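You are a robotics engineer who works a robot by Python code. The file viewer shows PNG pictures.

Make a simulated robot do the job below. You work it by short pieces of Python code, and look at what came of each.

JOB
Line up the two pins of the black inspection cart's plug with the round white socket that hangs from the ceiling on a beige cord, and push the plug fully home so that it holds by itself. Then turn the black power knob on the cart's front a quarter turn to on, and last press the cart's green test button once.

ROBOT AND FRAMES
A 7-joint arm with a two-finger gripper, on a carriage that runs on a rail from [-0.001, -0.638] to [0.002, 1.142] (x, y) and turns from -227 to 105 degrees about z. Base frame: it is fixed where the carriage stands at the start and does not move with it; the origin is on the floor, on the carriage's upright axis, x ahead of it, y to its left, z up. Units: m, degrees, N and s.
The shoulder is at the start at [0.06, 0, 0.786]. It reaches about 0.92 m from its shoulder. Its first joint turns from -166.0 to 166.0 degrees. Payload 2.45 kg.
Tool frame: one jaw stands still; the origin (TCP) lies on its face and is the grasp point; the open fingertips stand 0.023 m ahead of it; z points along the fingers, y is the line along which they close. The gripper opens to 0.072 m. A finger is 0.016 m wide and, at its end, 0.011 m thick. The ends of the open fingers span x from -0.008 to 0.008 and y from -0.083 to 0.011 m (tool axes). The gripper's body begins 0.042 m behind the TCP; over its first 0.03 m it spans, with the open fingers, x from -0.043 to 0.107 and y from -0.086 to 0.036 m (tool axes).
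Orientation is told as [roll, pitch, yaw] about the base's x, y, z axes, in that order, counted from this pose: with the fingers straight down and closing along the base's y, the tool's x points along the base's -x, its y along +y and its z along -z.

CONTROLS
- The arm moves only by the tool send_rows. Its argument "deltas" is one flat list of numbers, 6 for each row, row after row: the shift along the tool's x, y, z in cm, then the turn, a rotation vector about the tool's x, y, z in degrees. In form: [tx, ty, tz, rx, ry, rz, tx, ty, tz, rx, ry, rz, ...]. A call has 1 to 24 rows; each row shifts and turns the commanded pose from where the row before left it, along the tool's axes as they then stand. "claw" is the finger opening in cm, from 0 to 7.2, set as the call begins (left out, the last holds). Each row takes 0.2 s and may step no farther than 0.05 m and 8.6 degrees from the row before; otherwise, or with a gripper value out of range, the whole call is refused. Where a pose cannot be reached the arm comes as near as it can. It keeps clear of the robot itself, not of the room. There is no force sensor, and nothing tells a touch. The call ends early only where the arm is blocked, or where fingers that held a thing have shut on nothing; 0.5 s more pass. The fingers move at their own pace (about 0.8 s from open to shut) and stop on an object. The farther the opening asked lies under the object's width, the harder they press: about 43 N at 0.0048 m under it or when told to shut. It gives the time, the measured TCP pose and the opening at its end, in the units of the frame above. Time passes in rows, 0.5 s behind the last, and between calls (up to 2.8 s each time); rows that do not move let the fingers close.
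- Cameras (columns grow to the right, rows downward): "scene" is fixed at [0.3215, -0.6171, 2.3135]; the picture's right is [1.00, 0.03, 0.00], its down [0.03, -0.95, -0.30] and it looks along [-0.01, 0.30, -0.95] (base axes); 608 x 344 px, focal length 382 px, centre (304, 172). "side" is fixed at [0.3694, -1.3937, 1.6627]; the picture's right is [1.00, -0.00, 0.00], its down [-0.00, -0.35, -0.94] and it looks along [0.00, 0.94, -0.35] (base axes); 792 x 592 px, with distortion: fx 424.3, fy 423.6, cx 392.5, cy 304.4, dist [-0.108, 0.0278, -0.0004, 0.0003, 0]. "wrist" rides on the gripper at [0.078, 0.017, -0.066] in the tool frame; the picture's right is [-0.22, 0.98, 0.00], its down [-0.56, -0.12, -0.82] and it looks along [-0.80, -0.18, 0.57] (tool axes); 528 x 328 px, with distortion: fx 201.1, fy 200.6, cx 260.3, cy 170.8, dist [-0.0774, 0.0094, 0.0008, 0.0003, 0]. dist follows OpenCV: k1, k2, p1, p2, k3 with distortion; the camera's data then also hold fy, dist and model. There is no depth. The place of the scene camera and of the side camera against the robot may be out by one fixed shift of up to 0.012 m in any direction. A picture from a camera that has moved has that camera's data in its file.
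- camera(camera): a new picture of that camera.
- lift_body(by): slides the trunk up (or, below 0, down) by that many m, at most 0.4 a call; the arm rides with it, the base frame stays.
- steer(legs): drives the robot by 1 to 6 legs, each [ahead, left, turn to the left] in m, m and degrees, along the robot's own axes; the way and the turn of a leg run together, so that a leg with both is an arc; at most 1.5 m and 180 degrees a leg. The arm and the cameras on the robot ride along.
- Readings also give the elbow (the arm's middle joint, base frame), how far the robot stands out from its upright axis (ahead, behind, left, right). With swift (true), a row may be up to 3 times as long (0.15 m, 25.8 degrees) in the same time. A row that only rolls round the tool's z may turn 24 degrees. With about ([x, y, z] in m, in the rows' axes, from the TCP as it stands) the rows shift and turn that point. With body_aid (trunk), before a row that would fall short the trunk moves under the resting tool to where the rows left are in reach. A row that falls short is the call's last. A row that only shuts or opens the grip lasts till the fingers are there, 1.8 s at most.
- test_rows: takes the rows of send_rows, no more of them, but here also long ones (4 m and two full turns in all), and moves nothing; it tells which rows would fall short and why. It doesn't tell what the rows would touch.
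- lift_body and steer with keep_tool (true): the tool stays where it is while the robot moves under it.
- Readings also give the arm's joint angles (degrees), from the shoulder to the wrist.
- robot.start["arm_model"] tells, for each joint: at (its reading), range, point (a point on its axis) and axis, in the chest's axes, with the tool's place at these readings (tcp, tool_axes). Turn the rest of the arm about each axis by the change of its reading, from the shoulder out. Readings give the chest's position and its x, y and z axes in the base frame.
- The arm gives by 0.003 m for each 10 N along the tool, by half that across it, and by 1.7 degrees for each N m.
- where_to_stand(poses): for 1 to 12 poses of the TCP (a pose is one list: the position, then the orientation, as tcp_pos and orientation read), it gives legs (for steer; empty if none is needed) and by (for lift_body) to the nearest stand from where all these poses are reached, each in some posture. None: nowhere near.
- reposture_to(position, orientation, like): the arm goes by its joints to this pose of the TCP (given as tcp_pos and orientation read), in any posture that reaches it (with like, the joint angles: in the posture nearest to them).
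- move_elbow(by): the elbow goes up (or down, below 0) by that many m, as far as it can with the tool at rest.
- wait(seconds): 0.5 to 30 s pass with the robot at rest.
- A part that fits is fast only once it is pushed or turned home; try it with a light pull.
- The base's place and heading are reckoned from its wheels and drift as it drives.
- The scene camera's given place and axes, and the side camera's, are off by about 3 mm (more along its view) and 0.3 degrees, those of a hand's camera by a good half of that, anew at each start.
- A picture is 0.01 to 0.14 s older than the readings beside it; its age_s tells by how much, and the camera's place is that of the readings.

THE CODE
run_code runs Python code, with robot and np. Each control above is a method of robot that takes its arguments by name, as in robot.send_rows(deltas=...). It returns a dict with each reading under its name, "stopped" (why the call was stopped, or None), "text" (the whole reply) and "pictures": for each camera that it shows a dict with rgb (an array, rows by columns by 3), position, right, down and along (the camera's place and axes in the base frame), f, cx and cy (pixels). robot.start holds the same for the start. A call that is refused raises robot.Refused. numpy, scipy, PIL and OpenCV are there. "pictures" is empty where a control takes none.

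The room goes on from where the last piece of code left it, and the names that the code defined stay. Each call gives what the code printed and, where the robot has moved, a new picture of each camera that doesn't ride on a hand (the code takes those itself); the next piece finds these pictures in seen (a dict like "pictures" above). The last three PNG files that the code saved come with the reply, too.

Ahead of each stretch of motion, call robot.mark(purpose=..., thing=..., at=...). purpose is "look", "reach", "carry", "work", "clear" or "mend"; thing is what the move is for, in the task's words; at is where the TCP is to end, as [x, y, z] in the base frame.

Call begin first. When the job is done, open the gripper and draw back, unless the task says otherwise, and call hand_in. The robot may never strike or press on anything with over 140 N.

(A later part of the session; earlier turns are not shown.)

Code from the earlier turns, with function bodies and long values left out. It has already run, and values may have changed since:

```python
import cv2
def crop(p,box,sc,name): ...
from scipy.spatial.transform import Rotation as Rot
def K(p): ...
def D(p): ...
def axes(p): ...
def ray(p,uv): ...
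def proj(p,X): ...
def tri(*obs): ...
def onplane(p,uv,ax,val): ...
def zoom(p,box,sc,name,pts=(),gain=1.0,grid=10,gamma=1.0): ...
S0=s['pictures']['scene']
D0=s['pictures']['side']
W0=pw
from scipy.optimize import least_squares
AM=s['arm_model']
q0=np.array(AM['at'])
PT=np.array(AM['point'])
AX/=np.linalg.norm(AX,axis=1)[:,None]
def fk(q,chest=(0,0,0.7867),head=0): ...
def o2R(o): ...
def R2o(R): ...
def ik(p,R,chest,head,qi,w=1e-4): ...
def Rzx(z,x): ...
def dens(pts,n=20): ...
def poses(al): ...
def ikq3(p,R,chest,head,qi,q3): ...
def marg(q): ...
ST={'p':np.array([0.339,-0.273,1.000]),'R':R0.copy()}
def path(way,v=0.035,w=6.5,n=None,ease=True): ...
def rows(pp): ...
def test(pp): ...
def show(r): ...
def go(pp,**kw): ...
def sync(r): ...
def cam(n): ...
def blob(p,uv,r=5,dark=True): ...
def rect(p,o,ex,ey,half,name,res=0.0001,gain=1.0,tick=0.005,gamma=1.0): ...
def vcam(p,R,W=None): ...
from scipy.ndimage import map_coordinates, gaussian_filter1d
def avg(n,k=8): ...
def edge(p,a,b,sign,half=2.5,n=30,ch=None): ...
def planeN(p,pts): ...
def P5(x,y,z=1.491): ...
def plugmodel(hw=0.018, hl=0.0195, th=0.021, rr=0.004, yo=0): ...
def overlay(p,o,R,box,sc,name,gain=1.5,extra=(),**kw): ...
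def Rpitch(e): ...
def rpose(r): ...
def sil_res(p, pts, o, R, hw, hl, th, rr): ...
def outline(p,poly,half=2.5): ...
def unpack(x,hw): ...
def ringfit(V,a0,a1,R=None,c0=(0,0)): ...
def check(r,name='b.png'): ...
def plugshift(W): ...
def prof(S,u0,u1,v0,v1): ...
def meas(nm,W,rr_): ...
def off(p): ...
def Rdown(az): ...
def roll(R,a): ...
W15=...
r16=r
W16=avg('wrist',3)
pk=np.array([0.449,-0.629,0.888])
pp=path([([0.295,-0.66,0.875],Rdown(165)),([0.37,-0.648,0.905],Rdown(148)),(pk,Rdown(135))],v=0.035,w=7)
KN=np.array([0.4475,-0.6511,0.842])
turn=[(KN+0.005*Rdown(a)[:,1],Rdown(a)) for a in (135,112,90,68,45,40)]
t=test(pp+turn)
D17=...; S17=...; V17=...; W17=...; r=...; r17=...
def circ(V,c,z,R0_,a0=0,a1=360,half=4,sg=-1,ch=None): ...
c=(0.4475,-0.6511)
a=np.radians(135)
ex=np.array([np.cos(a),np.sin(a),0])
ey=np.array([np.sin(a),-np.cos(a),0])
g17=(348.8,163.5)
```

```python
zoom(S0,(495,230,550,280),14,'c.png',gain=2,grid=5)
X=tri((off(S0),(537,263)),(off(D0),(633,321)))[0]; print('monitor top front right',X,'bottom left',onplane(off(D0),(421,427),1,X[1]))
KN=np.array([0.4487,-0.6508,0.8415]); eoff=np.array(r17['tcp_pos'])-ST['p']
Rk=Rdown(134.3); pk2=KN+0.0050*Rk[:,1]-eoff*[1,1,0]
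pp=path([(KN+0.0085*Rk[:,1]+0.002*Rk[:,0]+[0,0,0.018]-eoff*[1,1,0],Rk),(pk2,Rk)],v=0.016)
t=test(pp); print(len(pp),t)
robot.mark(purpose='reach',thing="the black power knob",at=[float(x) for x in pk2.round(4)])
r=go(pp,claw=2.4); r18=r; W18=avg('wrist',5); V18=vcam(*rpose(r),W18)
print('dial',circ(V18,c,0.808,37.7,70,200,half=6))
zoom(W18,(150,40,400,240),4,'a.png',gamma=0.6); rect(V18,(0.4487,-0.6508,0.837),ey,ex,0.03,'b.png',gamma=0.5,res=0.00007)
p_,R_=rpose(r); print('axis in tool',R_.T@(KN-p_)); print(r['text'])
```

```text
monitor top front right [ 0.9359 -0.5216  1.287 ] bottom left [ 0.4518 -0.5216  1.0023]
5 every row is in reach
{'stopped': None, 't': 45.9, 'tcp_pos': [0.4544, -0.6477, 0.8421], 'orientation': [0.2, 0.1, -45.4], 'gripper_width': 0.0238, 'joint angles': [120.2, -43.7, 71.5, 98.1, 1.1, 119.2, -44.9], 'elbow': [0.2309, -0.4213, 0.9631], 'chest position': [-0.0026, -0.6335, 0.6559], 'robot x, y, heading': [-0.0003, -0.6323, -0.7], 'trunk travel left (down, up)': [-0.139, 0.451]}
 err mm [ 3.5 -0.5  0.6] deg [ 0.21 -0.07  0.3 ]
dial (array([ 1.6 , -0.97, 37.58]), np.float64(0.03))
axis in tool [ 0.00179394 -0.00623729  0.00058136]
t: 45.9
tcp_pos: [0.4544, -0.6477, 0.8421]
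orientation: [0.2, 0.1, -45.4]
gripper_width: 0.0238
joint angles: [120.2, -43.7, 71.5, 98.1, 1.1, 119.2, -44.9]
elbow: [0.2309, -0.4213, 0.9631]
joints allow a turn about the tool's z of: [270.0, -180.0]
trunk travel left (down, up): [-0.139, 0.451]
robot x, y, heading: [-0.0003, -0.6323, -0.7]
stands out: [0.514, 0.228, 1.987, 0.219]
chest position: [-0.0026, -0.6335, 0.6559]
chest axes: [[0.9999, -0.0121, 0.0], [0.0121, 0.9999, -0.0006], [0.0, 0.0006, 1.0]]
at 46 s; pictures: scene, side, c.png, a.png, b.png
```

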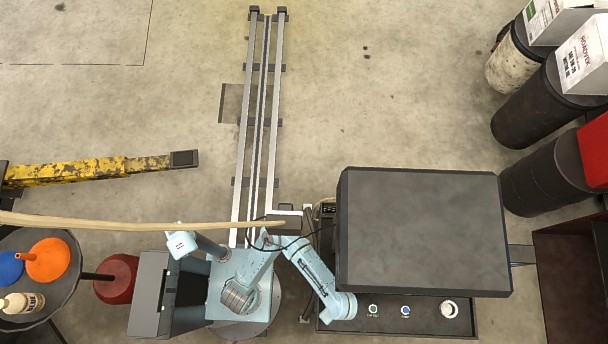

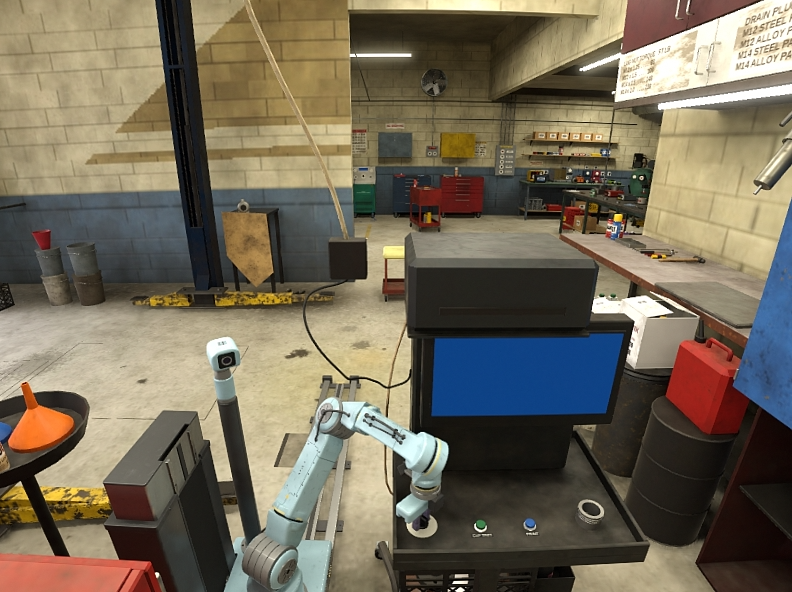

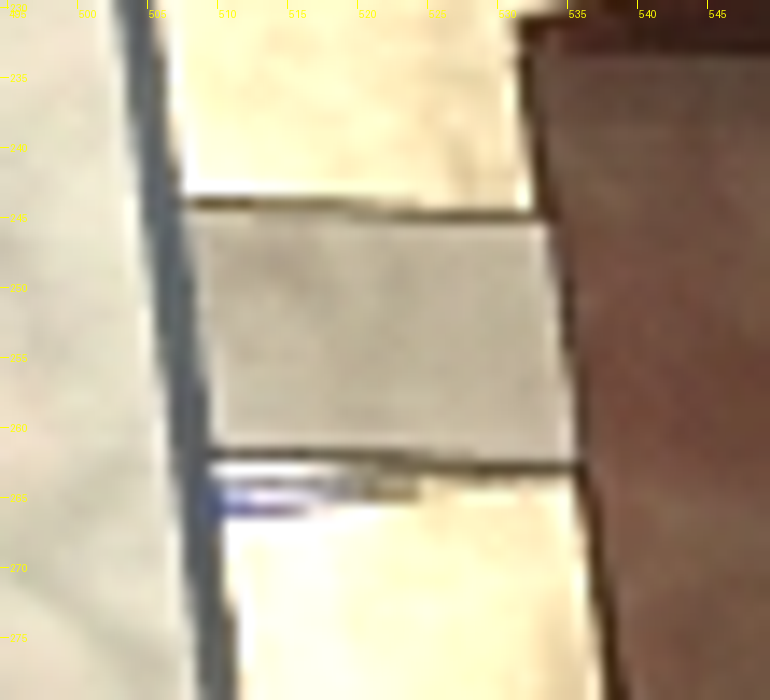

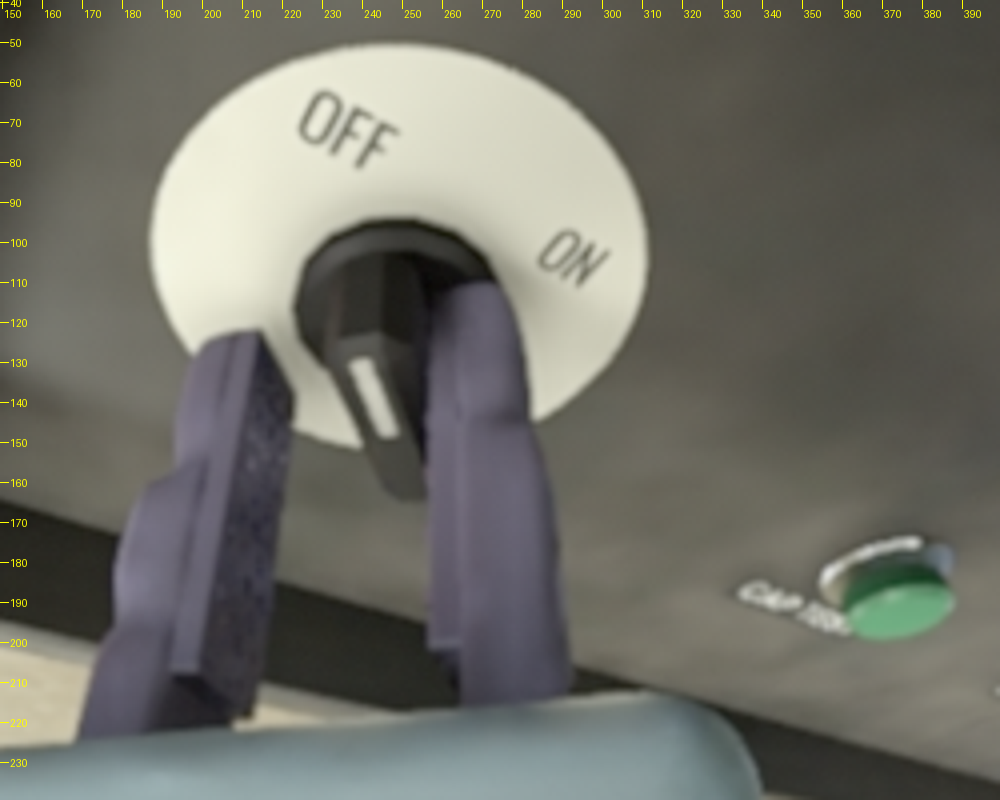

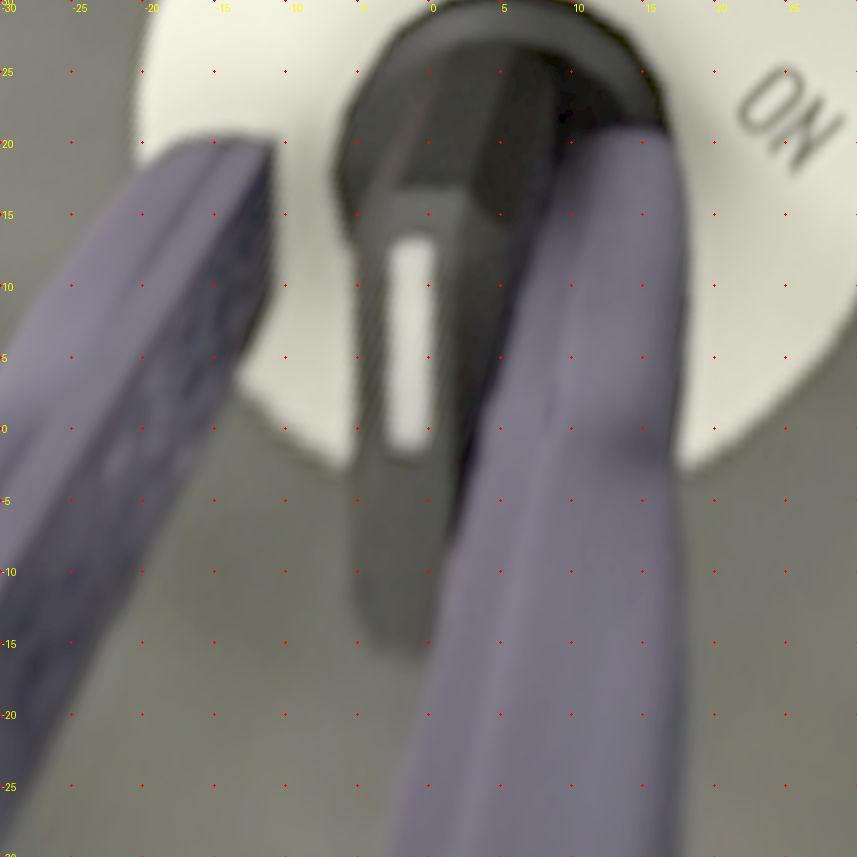

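```python
p=ST['p'].copy()
r=go([(p-0.0022*Rk[:,1]+0.0006*Rk[:,0],Rk)]*3,claw=0); r19=r
w=r['gripper_width']; W19=avg('wrist',3)
print('dial',circ(vcam(*rpose(r),W19),c,0.808,37.7,70,200,half=6))
if 0.005<w<0.012:
    robot.mark(purpose='work',thing="the black power knob",at=[0.452,-0.654,0.842])
    axT=np.array([0.0003,-w/2-0.0002,0]); A0=ST['p']+Rk@axT
    pp=[(A0-Rdown(134.3-a)@axT,Rdown(134.3-a)) for a in np.cumsum([4]+[8.25]*10+[4])]
    t=test(pp); print(t)
    if 'every row' in t:
        r=go(pp); r20=r; W20=avg('wrist',5); V20=vcam(*rpose(r),W20); print(r['text'])
        zoom(W20,(0,0,528,328),2,'a.png',gamma=0.7,grid=50); rect(V20,(0.4487,-0.6508,0.837),(1,0,0),(0,1,0),0.045,'b.png',gamma=0.6)
```

```text
{'stopped': None, 't': 46.6, 'tcp_pos': [0.4544, -0.6478, 0.8421], 'orientation': [0.0, 0.0, -45.6], 'gripper_width': 0.0108, 'joint angles': [120.1, -43.7, 71.4, 98.0, 0.9, 119.3, -44.8], 'elbow': [0.2309, -0.4213, 0.9631], 'chest position': [-0.0024, -0.6335, 0.6558], 'robot x, y, heading': [-0.0003, -0.6323, -0.7], 'trunk travel left (down, up)': [-0.139, 0.451]}
 err mm [5.5 0.5 0.6] deg [0.  0.  0.1]
dial (array([ 1.62, -1.08, 37.57]), np.float64(0.04))
every row is in reach
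{'stopped': None, 't': 49.4, 'tcp_pos': [0.4509, -0.6552, 0.8428], 'orientation': [-0.1, 0.1, -135.4], 'gripper_width': 0.0108, 'joint angles': [129.5, -58.0, 59.1, 98.3, -5.5, 143.7, 13.6], 'elbow': [0.2974, -0.3995, 0.8849], 'chest position': [-0.0019, -0.6326, 0.6551], 'robot x, y, heading': [-0.0003, -0.6324, -0.7], 'trunk travel left (down, up)': [-0.139, 0.451]}
 err mm [2.6 1.1 1.3] deg [ 0.14 -0.    0.8 ]
t: 49.4
tcp_pos: [0.4509, -0.6552, 0.8428]
orientation: [-0.1, 0.1, -135.4]
gripper_width: 0.0108
joint angles: [129.5, -58.0, 59.1, 98.3, -5.5, 143.7, 13.6]
elbow: [0.2974, -0.3995, 0.8849]
joints allow a turn about the tool's z of: [180.0, -270.0]
trunk travel left (down, up): [-0.139, 0.451]
robot x, y, heading: [-0.0003, -0.6324, -0.7]
stands out: [0.549, 0.228, 1.987, 0.218]
chest position: [-0.0019, -0.6326, 0.6551]
chest axes: [[0.9999, -0.0123, -0.0003], [0.0123, 0.9999, -0.0006], [0.0003, 0.0006, 1.0]]
at 49 s; pictures: scene, side, a.png, b.png
```

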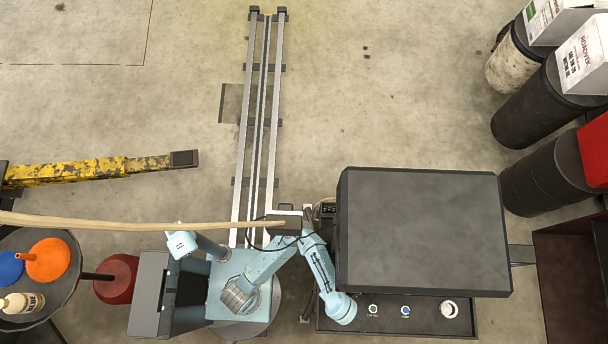

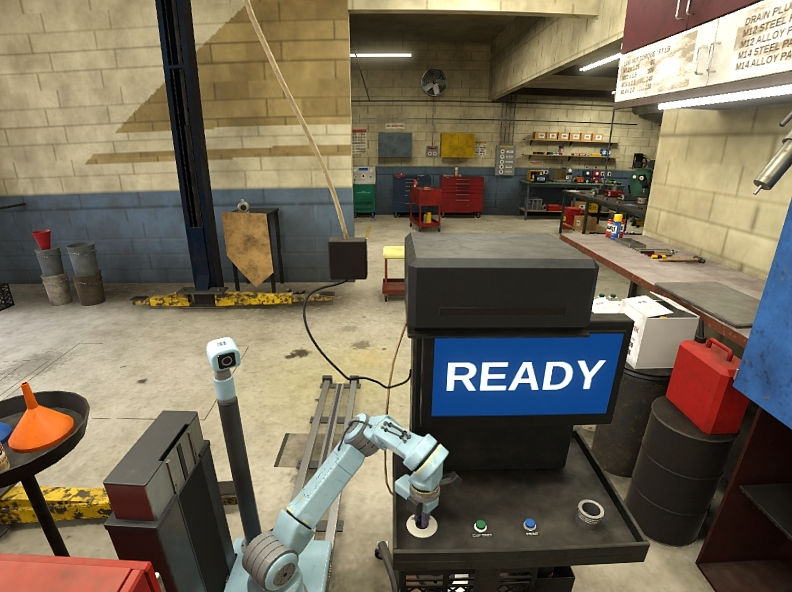

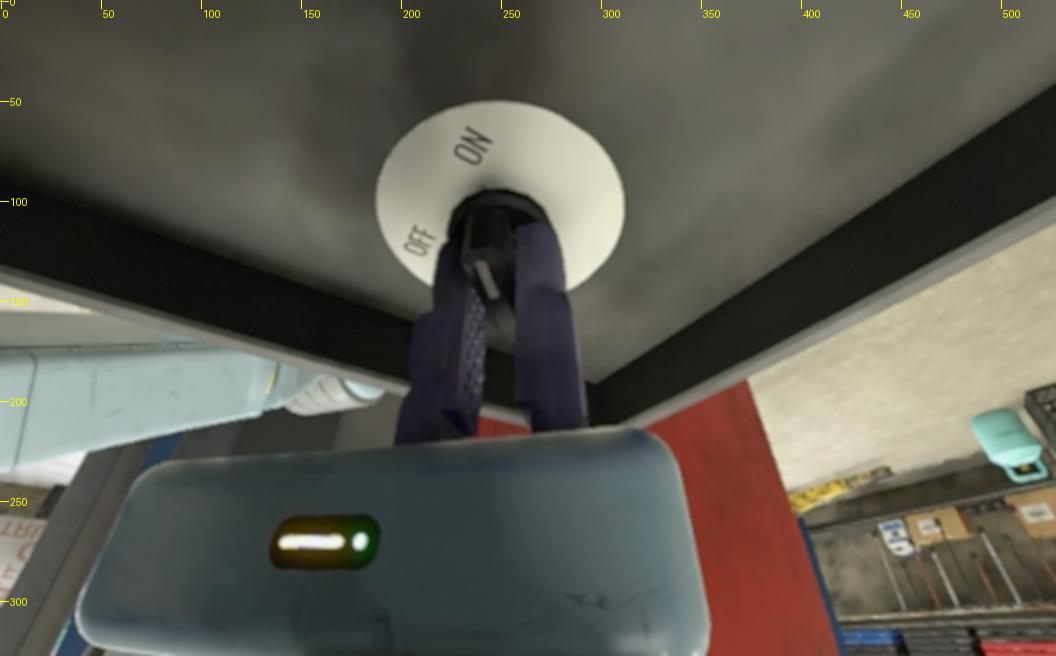

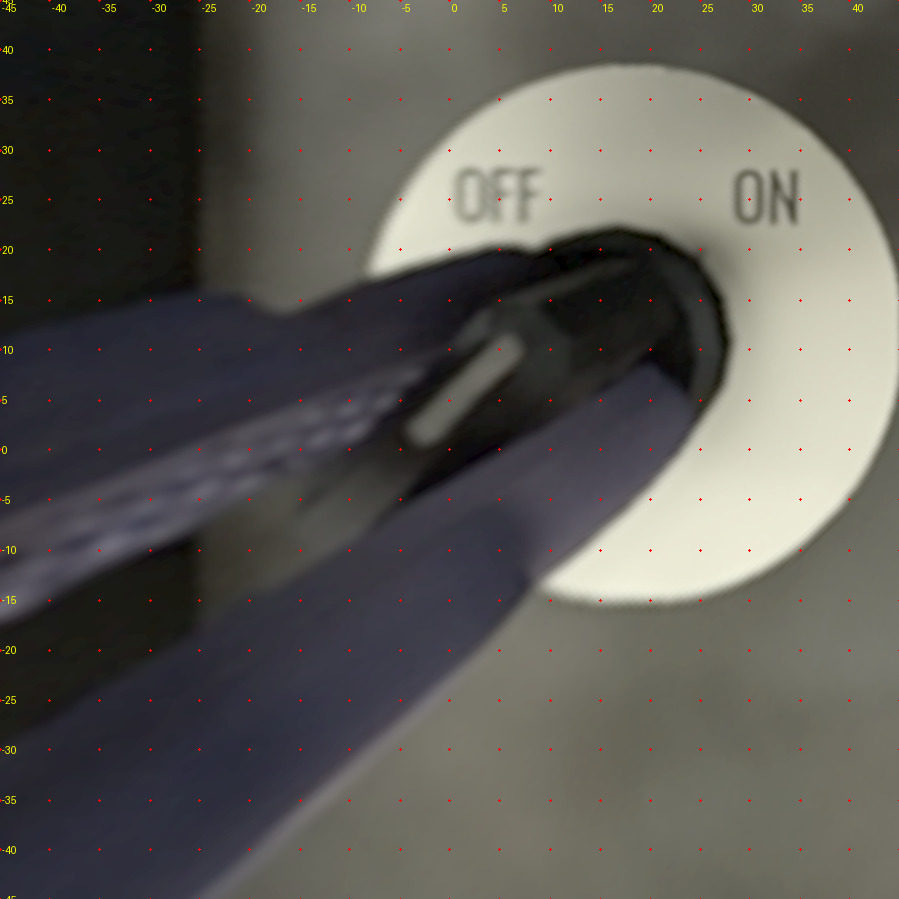

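```python
GB=(0.587,-0.661)
for z in (0.818,0.821,0.824):
    print(z,[ (nm,circ(V,GB,z,11.5,a0,a1,half=6.5,ch=(-1,2,-1))[0].tolist()) for nm,V,a0,a1 in (('17',V17,-130,70),('18',V18,-130,70),('side',off(D17),-20,200),('scene',off(S17),0,360))])
def minnorm(q,pp,ch,hd,sub=3):
    q=np.array(q,float)
    for p,R in pp:
        for it in range(6):
            a,B,_=fk(q,ch,hd); e=np.r_[p-a,Rot.from_matrix(R@B.T).as_rotvec()]
            J=np.zeros((6,7))
            for i in range(7):
                d=np.zeros(7);d[i]=0.01; a2,B2,_=fk(q+d,ch,hd); J[:,i]=np.r_[a2-a,Rot.from_matrix(B2@B.T).as_rotvec()]/0.01
            q=q+np.linalg.pinv(J)@e*(0.5 if it<2 else 1)
    return q
ch=np.array(r20['chest position']);hd=-0.7
print('check',minnorm(r19['joint angles'],pp,ch,hd).round(1),r20['joint angles'])
Rb=ST['R'].copy(); pup=ST['p']+[0.004,-0.001,0.05]
qup=minnorm(r20['joint angles'],[(pup,Rb)],ch,hd); print(qup.round(0))
pb=np.array([0.587,-0.661,0.885])
for q3 in (0,15,30):
    qb,e=ikq3(pb,Rb,ch,hd,[10,20,0,60,-40,120,90],q3); print(q3,qb.round(0),e,fk(qb,ch,hd)[2][3].round(3))
    print('   ',[(fk(qup+(qb-qup)*t,ch,hd)[0].round(2).tolist(),fk(qup+(qb-qup)*t,ch,hd)[2][3].round(2).tolist()) for t in (0.2,0.4,0.6,0.8)])
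# swivel the elbow up, then go on by rows
def swivel(q,p,R,zel):
    q=np.array(q,float)
    for k in range(400):
        a,B,P=fk(q,ch,hd)
        if P[3][2]>=zel: break
        J=np.zeros((6,7));g=np.zeros(7)
        for i in range(7):
            d=np.zeros(7);d[i]=0.01; a2,B2,P2=fk(q+d,ch,hd); J[:,i]=np.r_[a2-a,Rot.from_matrix(B2@B.T).as_rotvec()]/0.01; g[i]=P2[3][2]-P[3][2]
        n=np.linalg.svd(J)[2][-1]; q=q+n*np.sign(n@g)*1.5+np.linalg.pinv(J)@np.r_[p-a,Rot.from_matrix(R@B.T).as_rotvec()]
    return q
for zel in (0.98,1.01,1.03,1.045):
    q=swivel(qup,pup,Rb,zel); q2=minnorm(q,[(pup+(pb-pup)*t,Rb) for t in np.linspace(.1,1,8)]+[(pb-[0,0,0.05],Rb)],ch,hd)
    P=fk(q2,ch,hd)[2]; seg=np.linspace(P[4]+(P[4]-P[5])*0.5,P[5],40)
    print(zel,q.round(0),'->',q2.round(0),P[3].round(3),'forearm axis to monitor corner',np.linalg.norm(seg[:,:2]-[0.45,-0.522],axis=1).min().round(3))
```

```text
0.818 [('17', [4.97, -1.08, 12.11]), ('18', [5.08, -2.28, 12.23]), ('side', [3.89, 2.3, 11.59]), ('scene', [-4.52, -1.1, 10.87])]
0.821 [('17', [1.61, 0.97, 11.49]), ('18', [1.19, -0.54, 11.01]), ('side', [3.53, 0.34, 11.04]), ('scene', [-5.15, -1.16, 10.71])]
0.824 [('17', [-1.49, 2.91, 10.52]), ('18', [-4.0, 2.22, 10.4]), ('side', [2.88, -2.14, 10.93]), ('scene', [-5.57, -0.87, 10.82])]
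check [132.1 -61.4  55.9  98.8 -10.6 152.1   3.8] [129.5, -58.0, 59.1, 98.3, -5.5, 143.7, 13.6]
[130. -51.  61.  90. -13. 148.  17.]
0 [  2.  25.   0.  60. -38. 115.  95.] 1.702169972088746e-07 [ 0.267 -0.644  1.005]
    [([0.37, -0.62, 1.0], [0.14, -0.43, 1.0]), ([0.33, -0.67, 1.06], [0.06, -0.52, 1.05]), ([0.37, -0.73, 1.05], [0.07, -0.62, 1.06]), ([0.47, -0.74, 0.99], [0.16, -0.68, 1.05])]
15 [ 11.  26.  15.  60. -45. 116.  99.] 2.6405011864085392e-08 [ 0.267 -0.665  1.004]
    [([0.38, -0.62, 0.99], [0.15, -0.43, 1.0]), ([0.34, -0.66, 1.05], [0.07, -0.52, 1.05]), ([0.38, -0.72, 1.04], [0.07, -0.62, 1.06]), ([0.48, -0.73, 0.98], [0.16, -0.68, 1.05])]
30 [ 19.  27.  30.  60. -53. 117. 103.] 9.505410529031325e-11 [ 0.269 -0.688  1.   ]
    [([0.39, -0.62, 0.98], [0.16, -0.44, 1.0]), ([0.35, -0.66, 1.04], [0.08, -0.52, 1.05]), ([0.38, -0.71, 1.03], [0.08, -0.62, 1.06]), ([0.48, -0.72, 0.98], [0.16, -0.69, 1.05])]
0.98 [122. -38.  73.  90.  -8. 126.  46.] -> [144. -50.  89.  71.   5. 130.  49.] [ 0.331 -0.484  0.918] forearm axis to monitor corner 0.018
1.01 [118. -29.  81.  90. -10. 117.  60.] -> [144. -44.  99.  71.   2. 121.  60.] [ 0.312 -0.5    0.945] forearm axis to monitor corner 0.035
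1.03 [116. -22.  88.  90. -14. 111.  71.] -> [145. -40. 107.  71.  -1. 116.  66.] [ 0.301 -0.514  0.96 ] forearm axis to monitor corner 0.048
1.045 [118. -15.  98.  90. -19. 107.  82.] -> [147. -37. 113.  71.  -4. 113.  71.] [ 0.292 -0.528  0.972] forearm axis to monitor corner 0.058
at 49 s; pictures: none, as the robot has not moved
```

```python
def fkJ(q):
    R=Rot.from_euler('z',hd,degrees=True).as_matrix(); t=ch.copy(); P=[];Z=[]
    for i in range(7):
        P.append(R@PT[i]+t);Z.append(R@AX[i]); Ri=cv2.Rodrigues(AX[i]*np.radians(q[i]-q0[i]))[0]
        t=t+R@(PT[i]-Ri@PT[i]); R=R@Ri
    a=R@np.array(AM['tcp'])+t; P=np.array(P);Z=np.array(Z)
    return a,R@np.array(AM['tool_axes']).T,P,np.vstack([np.cross(Z,a-P).T,Z.T])
def emu(q,pp):
    q=np.array(q,float);out=[]
    for p,R in pp:
        for f_ in (0.25,0.33,0.5,1,1):
            a,B,P,J=fkJ(q); e=np.r_[p-a,cv2.Rodrigues(R@B.T)[0].ravel()]; q=q+np.degrees(np.linalg.pinv(J)@e)*f_
        out.append(q.copy())
    return out
keep=dict(ST); sync(r16)
ppx=path([([0.295,-0.66,0.875],Rdown(165)),([0.37,-0.648,0.905],Rdown(148)),(pk,Rdown(135))],v=0.035,w=7); ST.update(keep)
print(emu(r16['joint angles'],ppx)[-1].round(1),r17['joint angles'])
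BOX={'tower':([0.42,-0.46,0.8],[0.85,-0.33,1.3]),'monitor':([0.445,-0.527,0.995],[0.94,-0.46,1.29]),'tray':([0.379,-0.745,0.78],[0.97,-0.33,0.842]),'hood':([0.405,-0.62,1.27],[0.8,-0.32,1.46])}
LEAD=dens([(0.185,-0.47,1.30),(0.24,-0.50,1.18),(0.27,-0.48,1.13),(0.36,-0.42,1.075),(0.42,-0.40,1.09)],5); HOSE=dens([(0.393,-0.328,1.13),(0.368,-0.307,0.965),(0.357,-0.293,0.68)],6)
def clear(q):
    a,B,P,J=fkJ(q); f0=P[5]+(P[4]-P[5])/np.linalg.norm(P[4]-P[5])*0.29
    X=np.vstack([np.linspace(P[1],P[3],8),P[3],np.linspace(f0,P[5],12),P[5]]); rad=np.r_[[0.055]*8,0.07,[0.048]*12,0.062]
    o={k:(np.linalg.norm(np.clip(np.maximum(np.array(lo)-X,X-np.array(hi)),0,None),axis=1)-rad).min() for k,(lo,hi) in BOX.items()}
    for k,Y in (('lead',LEAD),('hose',HOSE)): o[k]=(np.linalg.norm(X[:,None]-Y,axis=2).min(1)-rad).min()
    return o
print({k:round(v,3) for k,v in clear(np.array(r20['joint angles'])).items()})
BT=np.array([0.5885,-0.661,0.821])
res=[]
for az in (45,90,135):
  for tilt in (15,25,35):
    for dr in (45,70,90,115):
        ax=np.array([np.sin(np.radians(dr)),-np.cos(np.radians(dr)),0]); Rt=Rot.from_rotvec(ax*np.radians(tilt)).as_matrix()@Rdown(az)
        pe=BT-0.023*Rt[:,2]
        ppx=path([(ST['p']+[0.003,-0.002,0.035],Rb),(pe+[0,0,0.035],Rt)],v=0.03,w=7)+[(pe,Rt)]
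        qs=emu(r20['joint angles'],ppx); cl=[clear(q) for q in qs[1:]]
        m={k:round(float(min(c_[k] for c_ in cl)),3) for k in ('tower','monitor','tray','lead')}
        res.append((min(m.values()),az,tilt,dr,m,qs[-1].round(0).tolist(),fkJ(qs[-1])[2][3].round(2).tolist()))
for x in sorted(res,key=lambda t:-t[0])[:14]: print(x)
```

```text
[117.5 -39.8  70.6  90.9  -7.  126.9 -43.9] [117.5, -40.1, 70.6, 90.9, -6.7, 126.9, -43.8]
{'tower': np.float64(0.007), 'monitor': np.float64(0.004), 'tray': np.float64(0.022), 'hood': np.float64(0.186), 'lead': np.float64(0.089), 'hose': np.float64(0.049)}
(0.009, 45, 25, 90, {'tower': 0.02, 'monitor': 0.009, 'tray': 0.012, 'lead': 0.068}, [154.0, -49.0, 93.0, 69.0, -7.0, 166.0, 19.0], [0.35, -0.54, 0.92])
(0.009, 45, 35, 90, {'tower': 0.02, 'monitor': 0.009, 'tray': 0.026, 'lead': 0.066}, [159.0, -46.0, 103.0, 70.0, -8.0, 169.0, 18.0], [0.35, -0.56, 0.93])
(0.009, 45, 35, 115, {'tower': 0.02, 'monitor': 0.009, 'tray': 0.034, 'lead': 0.064}, [172.0, -41.0, 134.0, 56.0, -37.0, 178.0, 24.0], [0.35, -0.63, 0.94])
(0.009, 90, 25, 70, {'tower': 0.019, 'monitor': 0.009, 'tray': 0.031, 'lead': 0.066}, [149.0, -47.0, 90.0, 77.0, 15.0, 143.0, -10.0], [0.33, -0.52, 0.93])
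(0.009, 90, 25, 90, {'tower': 0.019, 'monitor': 0.009, 'tray': 0.037, 'lead': 0.064}, [155.0, -44.0, 102.0, 69.0, 2.0, 149.0, -9.0], [0.34, -0.55, 0.94])
(0.009, 90, 25, 115, {'tower': 0.02, 'monitor': 0.009, 'tray': 0.036, 'lead': 0.063}, [163.0, -42.0, 119.0, 59.0, -18.0, 159.0, -8.0], [0.34, -0.59, 0.94])
(0.009, 90, 35, 70, {'tower': 0.019, 'monitor': 0.009, 'tray': 0.039, 'lead': 0.067}, [151.0, -45.0, 94.0, 81.0, 19.0, 145.0, -13.0], [0.33, -0.53, 0.94])
(0.009, 90, 35, 90, {'tower': 0.02, 'monitor': 0.009, 'tray': 0.045, 'lead': 0.064}, [160.0, -42.0, 110.0, 70.0, 2.0, 153.0, -11.0], [0.34, -0.58, 0.95])
(0.009, 90, 35, 115, {'tower': 0.02, 'monitor': 0.009, 'tray': 0.038, 'lead': 0.061}, [174.0, -41.0, 138.0, 56.0, -28.0, 167.0, -9.0], [0.34, -0.63, 0.94])
(0.009, 135, 35, 70, {'tower': 0.019, 'monitor': 0.009, 'tray': 0.045, 'lead': 0.061}, [153.0, -38.0, 105.0, 81.0, 22.0, 129.0, -44.0], [0.31, -0.55, 0.97])
(0.009, 135, 35, 90, {'tower': 0.019, 'monitor': 0.009, 'tray': 0.046, 'lead': 0.06}, [164.0, -38.0, 121.0, 70.0, 6.0, 141.0, -43.0], [0.32, -0.59, 0.96])
(0.009, 135, 35, 115, {'tower': 0.019, 'monitor': 0.009, 'tray': 0.045, 'lead': 0.059}, [177.0, -39.0, 145.0, 56.0, -24.0, 159.0, -44.0], [0.34, -0.64, 0.95])
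(0.008, 90, 35, 45, {'tower': 0.008, 'monitor': 0.009, 'tray': 0.014, 'lead': 0.068}, [143.0, -52.0, 77.0, 91.0, 34.0, 137.0, -16.0], [0.33, -0.48, 0.91])
(0.008, 135, 15, 90, {'tower': 0.019, 'monitor': 0.008, 'tray': 0.046, 'lead': 0.058}, [153.0, -40.0, 108.0, 69.0, 3.0, 131.0, -37.0], [0.32, -0.54, 0.96])
at 49 s; pictures: none, as the robot has not moved
```

```python
S20=avg('scene',4);D20=avg('side',4)
for nm,a,b,box in (('scene',S17,S20,(400,160,545,344)),('side',D17,D20,(470,425,660,590))):
    A=a['rgb'].mean(2)[box[1]:box[3],box[0]:box[2]];Bq=b['rgb'].mean(2)[box[1]:box[3],box[0]:box[2]]
    print(nm,cv2.phaseCorrelate(A,Bq,cv2.createHanningWindow(A.shape[::-1],cv2.CV_64F)))
edges=np.vstack([np.linspace([0.452,-0.522,1.0],[0.452,-0.46,1.0],5),np.linspace([0.425,-0.453,0.94],[0.425,-0.34,0.94],7)])
zoom(S20,(280,215,390,335),8,'a.png',pts=proj(off(S20),edges-[0.004,0.001,0]),gain=1.3); zoom(D20,(330,390,470,545),6,'b.png',gain=1.4)
pup=ST['p']+[0.004,-0.001,0.035]; qup=emu(r20['joint angles'],[(pup,Rb)])[-1]
res=[]
for zel in (1.02,1.04):
  qs0=swivel(qup,pup,Rb,zel)
  for az in (45,70):
    for tilt in (0,15,22):
        dr=90; ax=np.array([1.,0,0]); Rt=Rot.from_rotvec(ax*np.radians(tilt)).as_matrix()@Rdown(az); pe=BT-0.023*Rt[:,2]
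        keep=dict(ST);ST['p']=pup; ppx=path([(pe+[0,0,0.03],Rt)],v=0.03,w=7)+[(pe-[0,0,.008],Rt)]; ST.update(keep)
        qs=emu(qs0,ppx); cl=[clear(q) for q in qs]
        print(zel,az,tilt,{k:round(float(min(c_[k] for c_ in cl)),3) for k in ('tower','monitor','tray','lead')},qs[-1].round(0).tolist(),fkJ(qs[-1])[2][3].round(2).tolist())
```

```text
scene ((0.0011268144748299846, 0.0015384109694736026), 1.004861983854791)
side ((-0.0003890213497896866, 0.0024787650980755416), 1.0011118829956918)
1.02 45 0 {'tower': 0.033, 'monitor': -0.01, 'tray': 0.065, 'lead': 0.04} [145.0, -41.0, 104.0, 70.0, -0.0, 118.0, 63.0] [0.31, -0.51, 0.96]
1.02 45 15 {'tower': 0.063, 'monitor': 0.024, 'tray': 0.068, 'lead': 0.041} [153.0, -39.0, 111.0, 70.0, 3.0, 127.0, 56.0] [0.31, -0.55, 0.96]
1.02 45 22 {'tower': 0.076, 'monitor': 0.037, 'tray': 0.067, 'lead': 0.041} [157.0, -38.0, 114.0, 70.0, 5.0, 131.0, 53.0] [0.32, -0.56, 0.96]
1.02 70 0 {'tower': 0.049, 'monitor': 0.002, 'tray': 0.082, 'lead': 0.04} [147.0, -37.0, 113.0, 70.0, -3.0, 114.0, 44.0] [0.29, -0.53, 0.97]
1.02 70 15 {'tower': 0.081, 'monitor': 0.037, 'tray': 0.082, 'lead': 0.041} [155.0, -36.0, 119.0, 70.0, 2.0, 122.0, 37.0] [0.3, -0.56, 0.97]
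1.02 70 22 {'tower': 0.093, 'monitor': 0.05, 'tray': 0.081, 'lead': 0.042} [159.0, -36.0, 122.0, 70.0, 4.0, 126.0, 34.0] [0.31, -0.58, 0.97]
1.04 45 0 {'tower': 0.048, 'monitor': 0.002, 'tray': 0.082, 'lead': 0.046} [147.0, -37.0, 112.0, 70.0, -3.0, 114.0, 69.0] [0.3, -0.53, 0.97]
1.04 45 15 {'tower': 0.078, 'monitor': 0.035, 'tray': 0.08, 'lead': 0.05} [155.0, -36.0, 118.0, 70.0, 2.0, 123.0, 62.0] [0.3, -0.56, 0.97]
1.04 45 22 {'tower': 0.09, 'monitor': 0.048, 'tray': 0.078, 'lead': 0.052} [158.0, -36.0, 120.0, 70.0, 4.0, 127.0, 58.0] [0.31, -0.57, 0.97]
1.04 70 0 {'tower': 0.062, 'monitor': 0.012, 'tray': 0.095, 'lead': 0.048} [150.0, -35.0, 119.0, 70.0, -6.0, 111.0, 49.0] [0.29, -0.54, 0.98]
1.04 70 15 {'tower': 0.093, 'monitor': 0.046, 'tray': 0.091, 'lead': 0.053} [157.0, -34.0, 124.0, 70.0, 0.0, 119.0, 41.0] [0.3, -0.57, 0.98]
1.04 70 22 {'tower': 0.104, 'monitor': 0.06, 'tray': 0.089, 'lead': 0.056} [161.0, -34.0, 127.0, 70.0, 3.0, 123.0, 38.0] [0.3, -0.59, 0.98]
at 49 s; pictures: a.png, b.png
```

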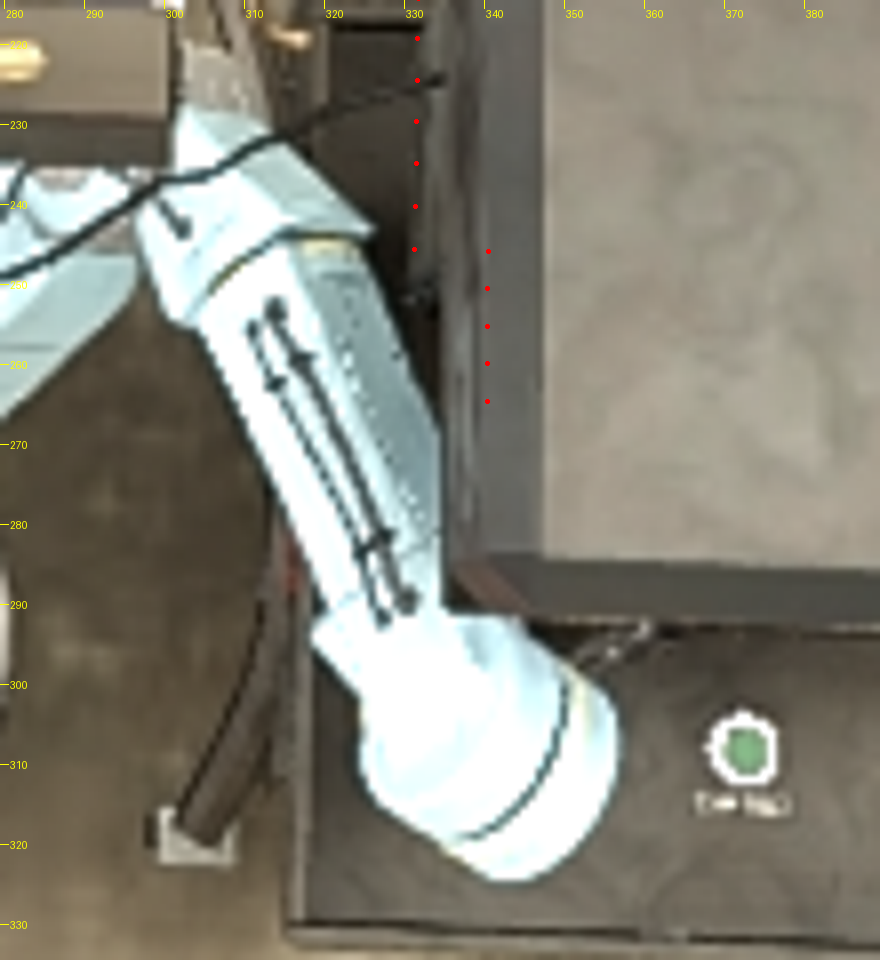

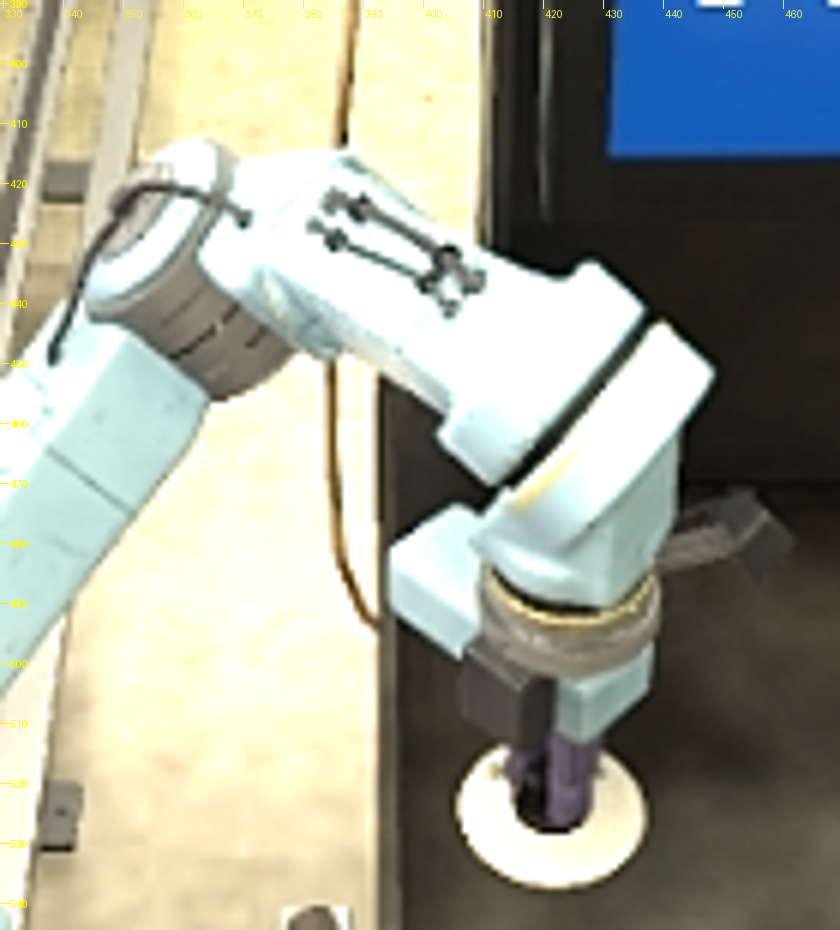

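```python
p=ST['p'].copy(); pup=p+[0.001,-0.004,0.036]
robot.mark(purpose='clear',thing="the black power knob",at=[float(x) for x in pup.round(4)])
r=go([(p,Rb)],claw=2.2)
if r['gripper_width']>0.018:
    r=go([(p+[0.001,-0.002,0.008],Rb),(p+[0.001,-0.003,0.024],Rb),(pup,Rb)])
    robot.mark(purpose='reach',thing="the green test button",at=[0.5885,-0.662,0.846])
    r=robot.move_elbow(by=round(1.035-r['elbow'][2],3)); show(r); r21=r; print(r['text'])
    W21=avg('wrist',4); V21=vcam(*rpose(r),W21); rect(V21,(0.4487,-0.6508,0.837),(1,0,0),(0,1,0),0.045,'a.png',gamma=0.6)
    for az,tilt in ((90,12),(90,16),(90,20),(70,18)):
        Rt=Rot.from_euler('x',tilt,degrees=True).as_matrix()@Rdown(az); pe=BT-Rt@np.array([-0.006,0,0.023])
        ppx=path([(pe+[0,0,0.025],Rt)],v=0.03,w=7)+[(pe-[0,0,.012],Rt)]
        qs=emu(r['joint angles'],ppx); cl=[clear(q) for q in qs]
        print(az,tilt,{k:round(float(min(c_[k] for c_ in cl)),3) for k in ('tower','monitor','tray','lead')},qs[-1].round(0).tolist(),test(ppx))
```

```text
{'stopped': None, 't': 50.2, 'tcp_pos': [0.4486, -0.6578, 0.8431], 'orientation': [0.3, -0.2, -136.2], 'gripper_width': 0.0216, 'joint angles': [129.7, -58.3, 58.7, 98.6, -5.6, 143.5, 13.9], 'elbow': [0.3013, -0.3993, 0.8861], 'chest position': [-0.0021, -0.6331, 0.6552], 'robot x, y, heading': [-0.0004, -0.6318, -0.8], 'trunk travel left (down, up)': [-0.139, 0.451]}
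 err mm [ 0.3 -1.5  1.6] deg [-0.35 -0.06  0.  ]
{'stopped': None, 't': 51.2, 'tcp_pos': [0.4514, -0.6623, 0.8779], 'orientation': [0.2, -0.2, -136.2], 'gripper_width': 0.0216, 'joint angles': [129.4, -52.2, 60.9, 92.3, -9.2, 143.8, 18.6], 'elbow': [0.285, -0.4221, 0.9204], 'chest position': [-0.002, -0.633, 0.6556], 'robot x, y, heading': [-0.0004, -0.6317, -0.8], 'trunk travel left (down, up)': [-0.139, 0.451]}
 err mm [ 2.1 -2.   0.4] deg [-0.28  0.01  0.  ]
{'stopped': None, 't': 53.0, 'tcp_pos': [0.4514, -0.6621, 0.8775], 'orientation': [0.3, -0.3, -136.4], 'gripper_width': 0.0216, 'joint angles': [116.0, -23.9, 86.2, 92.5, -11.1, 108.2, 70.5], 'elbow': [0.1652, -0.5079, 1.0243], 'chest position': [-0.0021, -0.6341, 0.6558], 'robot x, y, heading': [-0.0004, -0.6317, -0.8], 'trunk travel left (down, up)': [-0.139, 0.451]}
t: 53.0
tcp_pos: [0.4514, -0.6621, 0.8775]
orientation: [0.3, -0.3, -136.4]
gripper_width: 0.0216
joint angles: [116.0, -23.9, 86.2, 92.5, -11.1, 108.2, 70.5]
elbow: [0.1652, -0.5079, 1.0243]
trunk travel left (down, up): [-0.139, 0.451]
robot x, y, heading: [-0.0004, -0.6317, -0.8]
stands out: [0.55, 0.228, 1.987, 0.218]
chest position: [-0.0021, -0.6341, 0.6558]
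chest axes: [[0.9999, -0.0124, 0.0], [0.0124, 0.9999, -0.0001], [0.0, 0.0001, 1.0]]
90 12 {'tower': 0.086, 'monitor': 0.038, 'tray': 0.095, 'lead': 0.045} [155.0, -34.0, 124.0, 71.0, -1.0, 116.0, 24.0] every row is in reach
90 16 {'tower': 0.094, 'monitor': 0.047, 'tray': 0.093, 'lead': 0.046} [158.0, -33.0, 126.0, 71.0, 1.0, 118.0, 22.0] every row is in reach
90 20 {'tower': 0.102, 'monitor': 0.055, 'tray': 0.092, 'lead': 0.046} [160.0, -33.0, 127.0, 71.0, 2.0, 121.0, 20.0] every row is in reach
70 18 {'tower': 0.086, 'monitor': 0.042, 'tray': 0.083, 'lead': 0.045} [157.0, -35.0, 121.0, 70.0, 3.0, 122.0, 38.0] every row is in reach
at 53 s; pictures: scene, side, a.png
```

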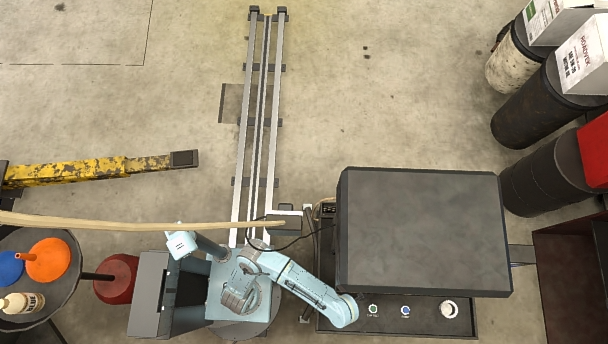

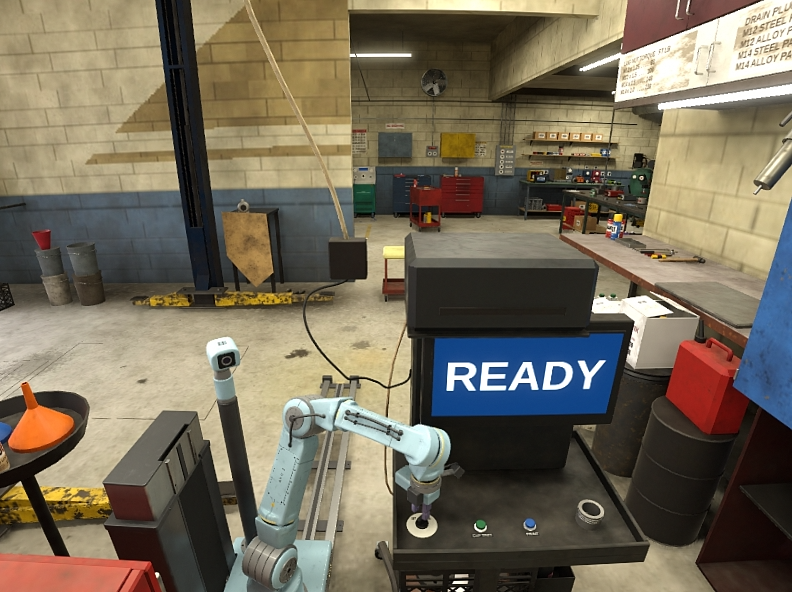

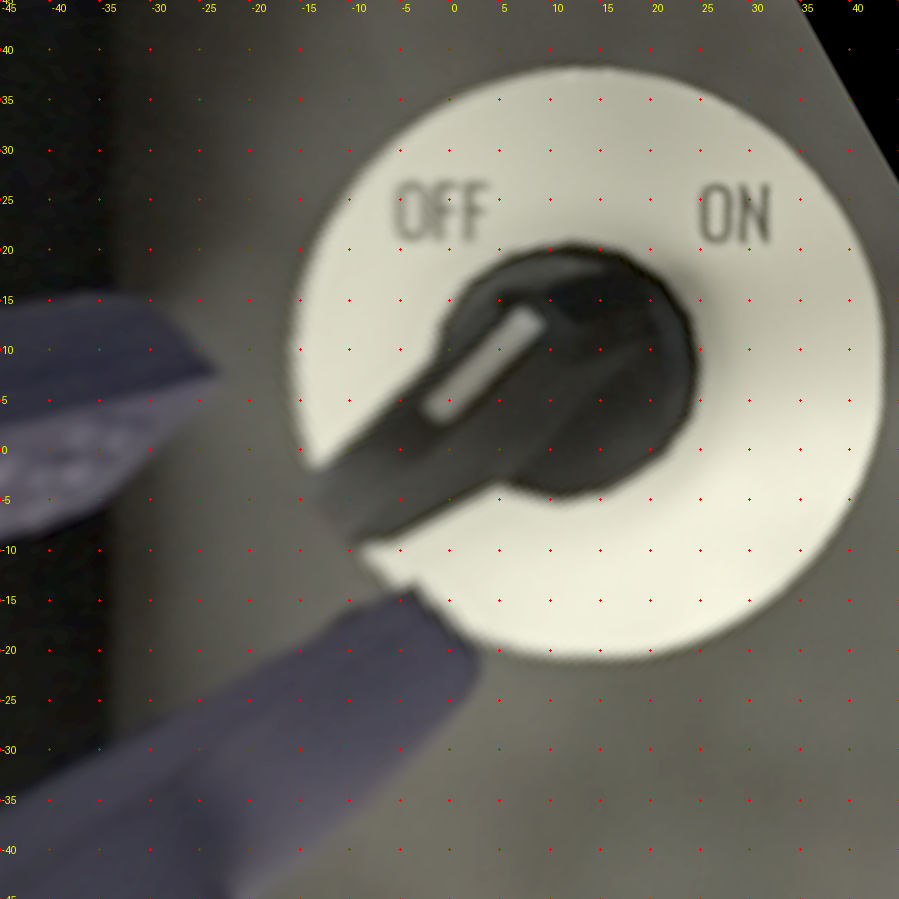

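```python
Rt=Rot.from_euler('x',14,degrees=True).as_matrix()@Rdown(90); cT=np.array([-0.006,0,0.023]); pe=BT-Rt@cT
eo=np.array(r21['tcp_pos'])-ST['p']
pp=path([(pe+[0,0,0.022]-eo*0.5,Rt)],v=0.03,w=7); t=test(pp); print(t)
if 'every row' in t:
    r=go(pp,claw=0); r22=r; W22=avg('wrist',5); V22=vcam(*rpose(r),W22); D22=avg('side',4); print(r['chest axes'])
    for z in (0.819,0.821,0.823): print(z,circ(V22,GB,z,11.2,-60,240,half=5,ch=(-1,2,-1)))
    p_,R_=rpose(r); print('tip',p_+R_@cT)
    zoom(W22,(0,0,528,328),2,'a.png',gamma=0.7,grid=50); rect(V22,BT,(1,0,0),(0,1,0),0.035,'b.png',gamma=0.7); zoom(D22,(400,410,560,560),6,'c.png',gain=1.2)
```

```text
every row is in reach
{'stopped': None, 't': 55.6, 'tcp_pos': [0.588, -0.6605, 0.8673], 'orientation': [0.1, 14.1, -90.0], 'gripper_width': 0.0, 'joint angles': [156.2, -34.7, 120.2, 64.4, -3.3, 127.8, 17.9], 'elbow': [0.2978, -0.5709, 0.9811], 'chest position': [-0.0023, -0.6342, 0.656], 'robot x, y, heading': [-0.0004, -0.6317, -0.8], 'trunk travel left (down, up)': [-0.139, 0.451]}
 err mm [ 0.5 -0.7  0.5] deg [ 0.1  -0.1  -0.02]
[[0.9999, -0.0124, 0.0], [0.0124, 0.9999, -0.0001], [0.0, 0.0001, 1.0]]
0.819 (array([ 0.06,  0.66, 11.81]), np.float64(0.25))
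0.821 (array([ 0.33,  1.6 , 11.61]), np.float64(0.27))
0.823 (array([ 0.63,  2.4 , 11.5 ]), np.float64(0.24))
tip [ 0.58804014 -0.6607161   0.84353129]
at 56 s; pictures: scene, side, a.png, b.png, c.png
```

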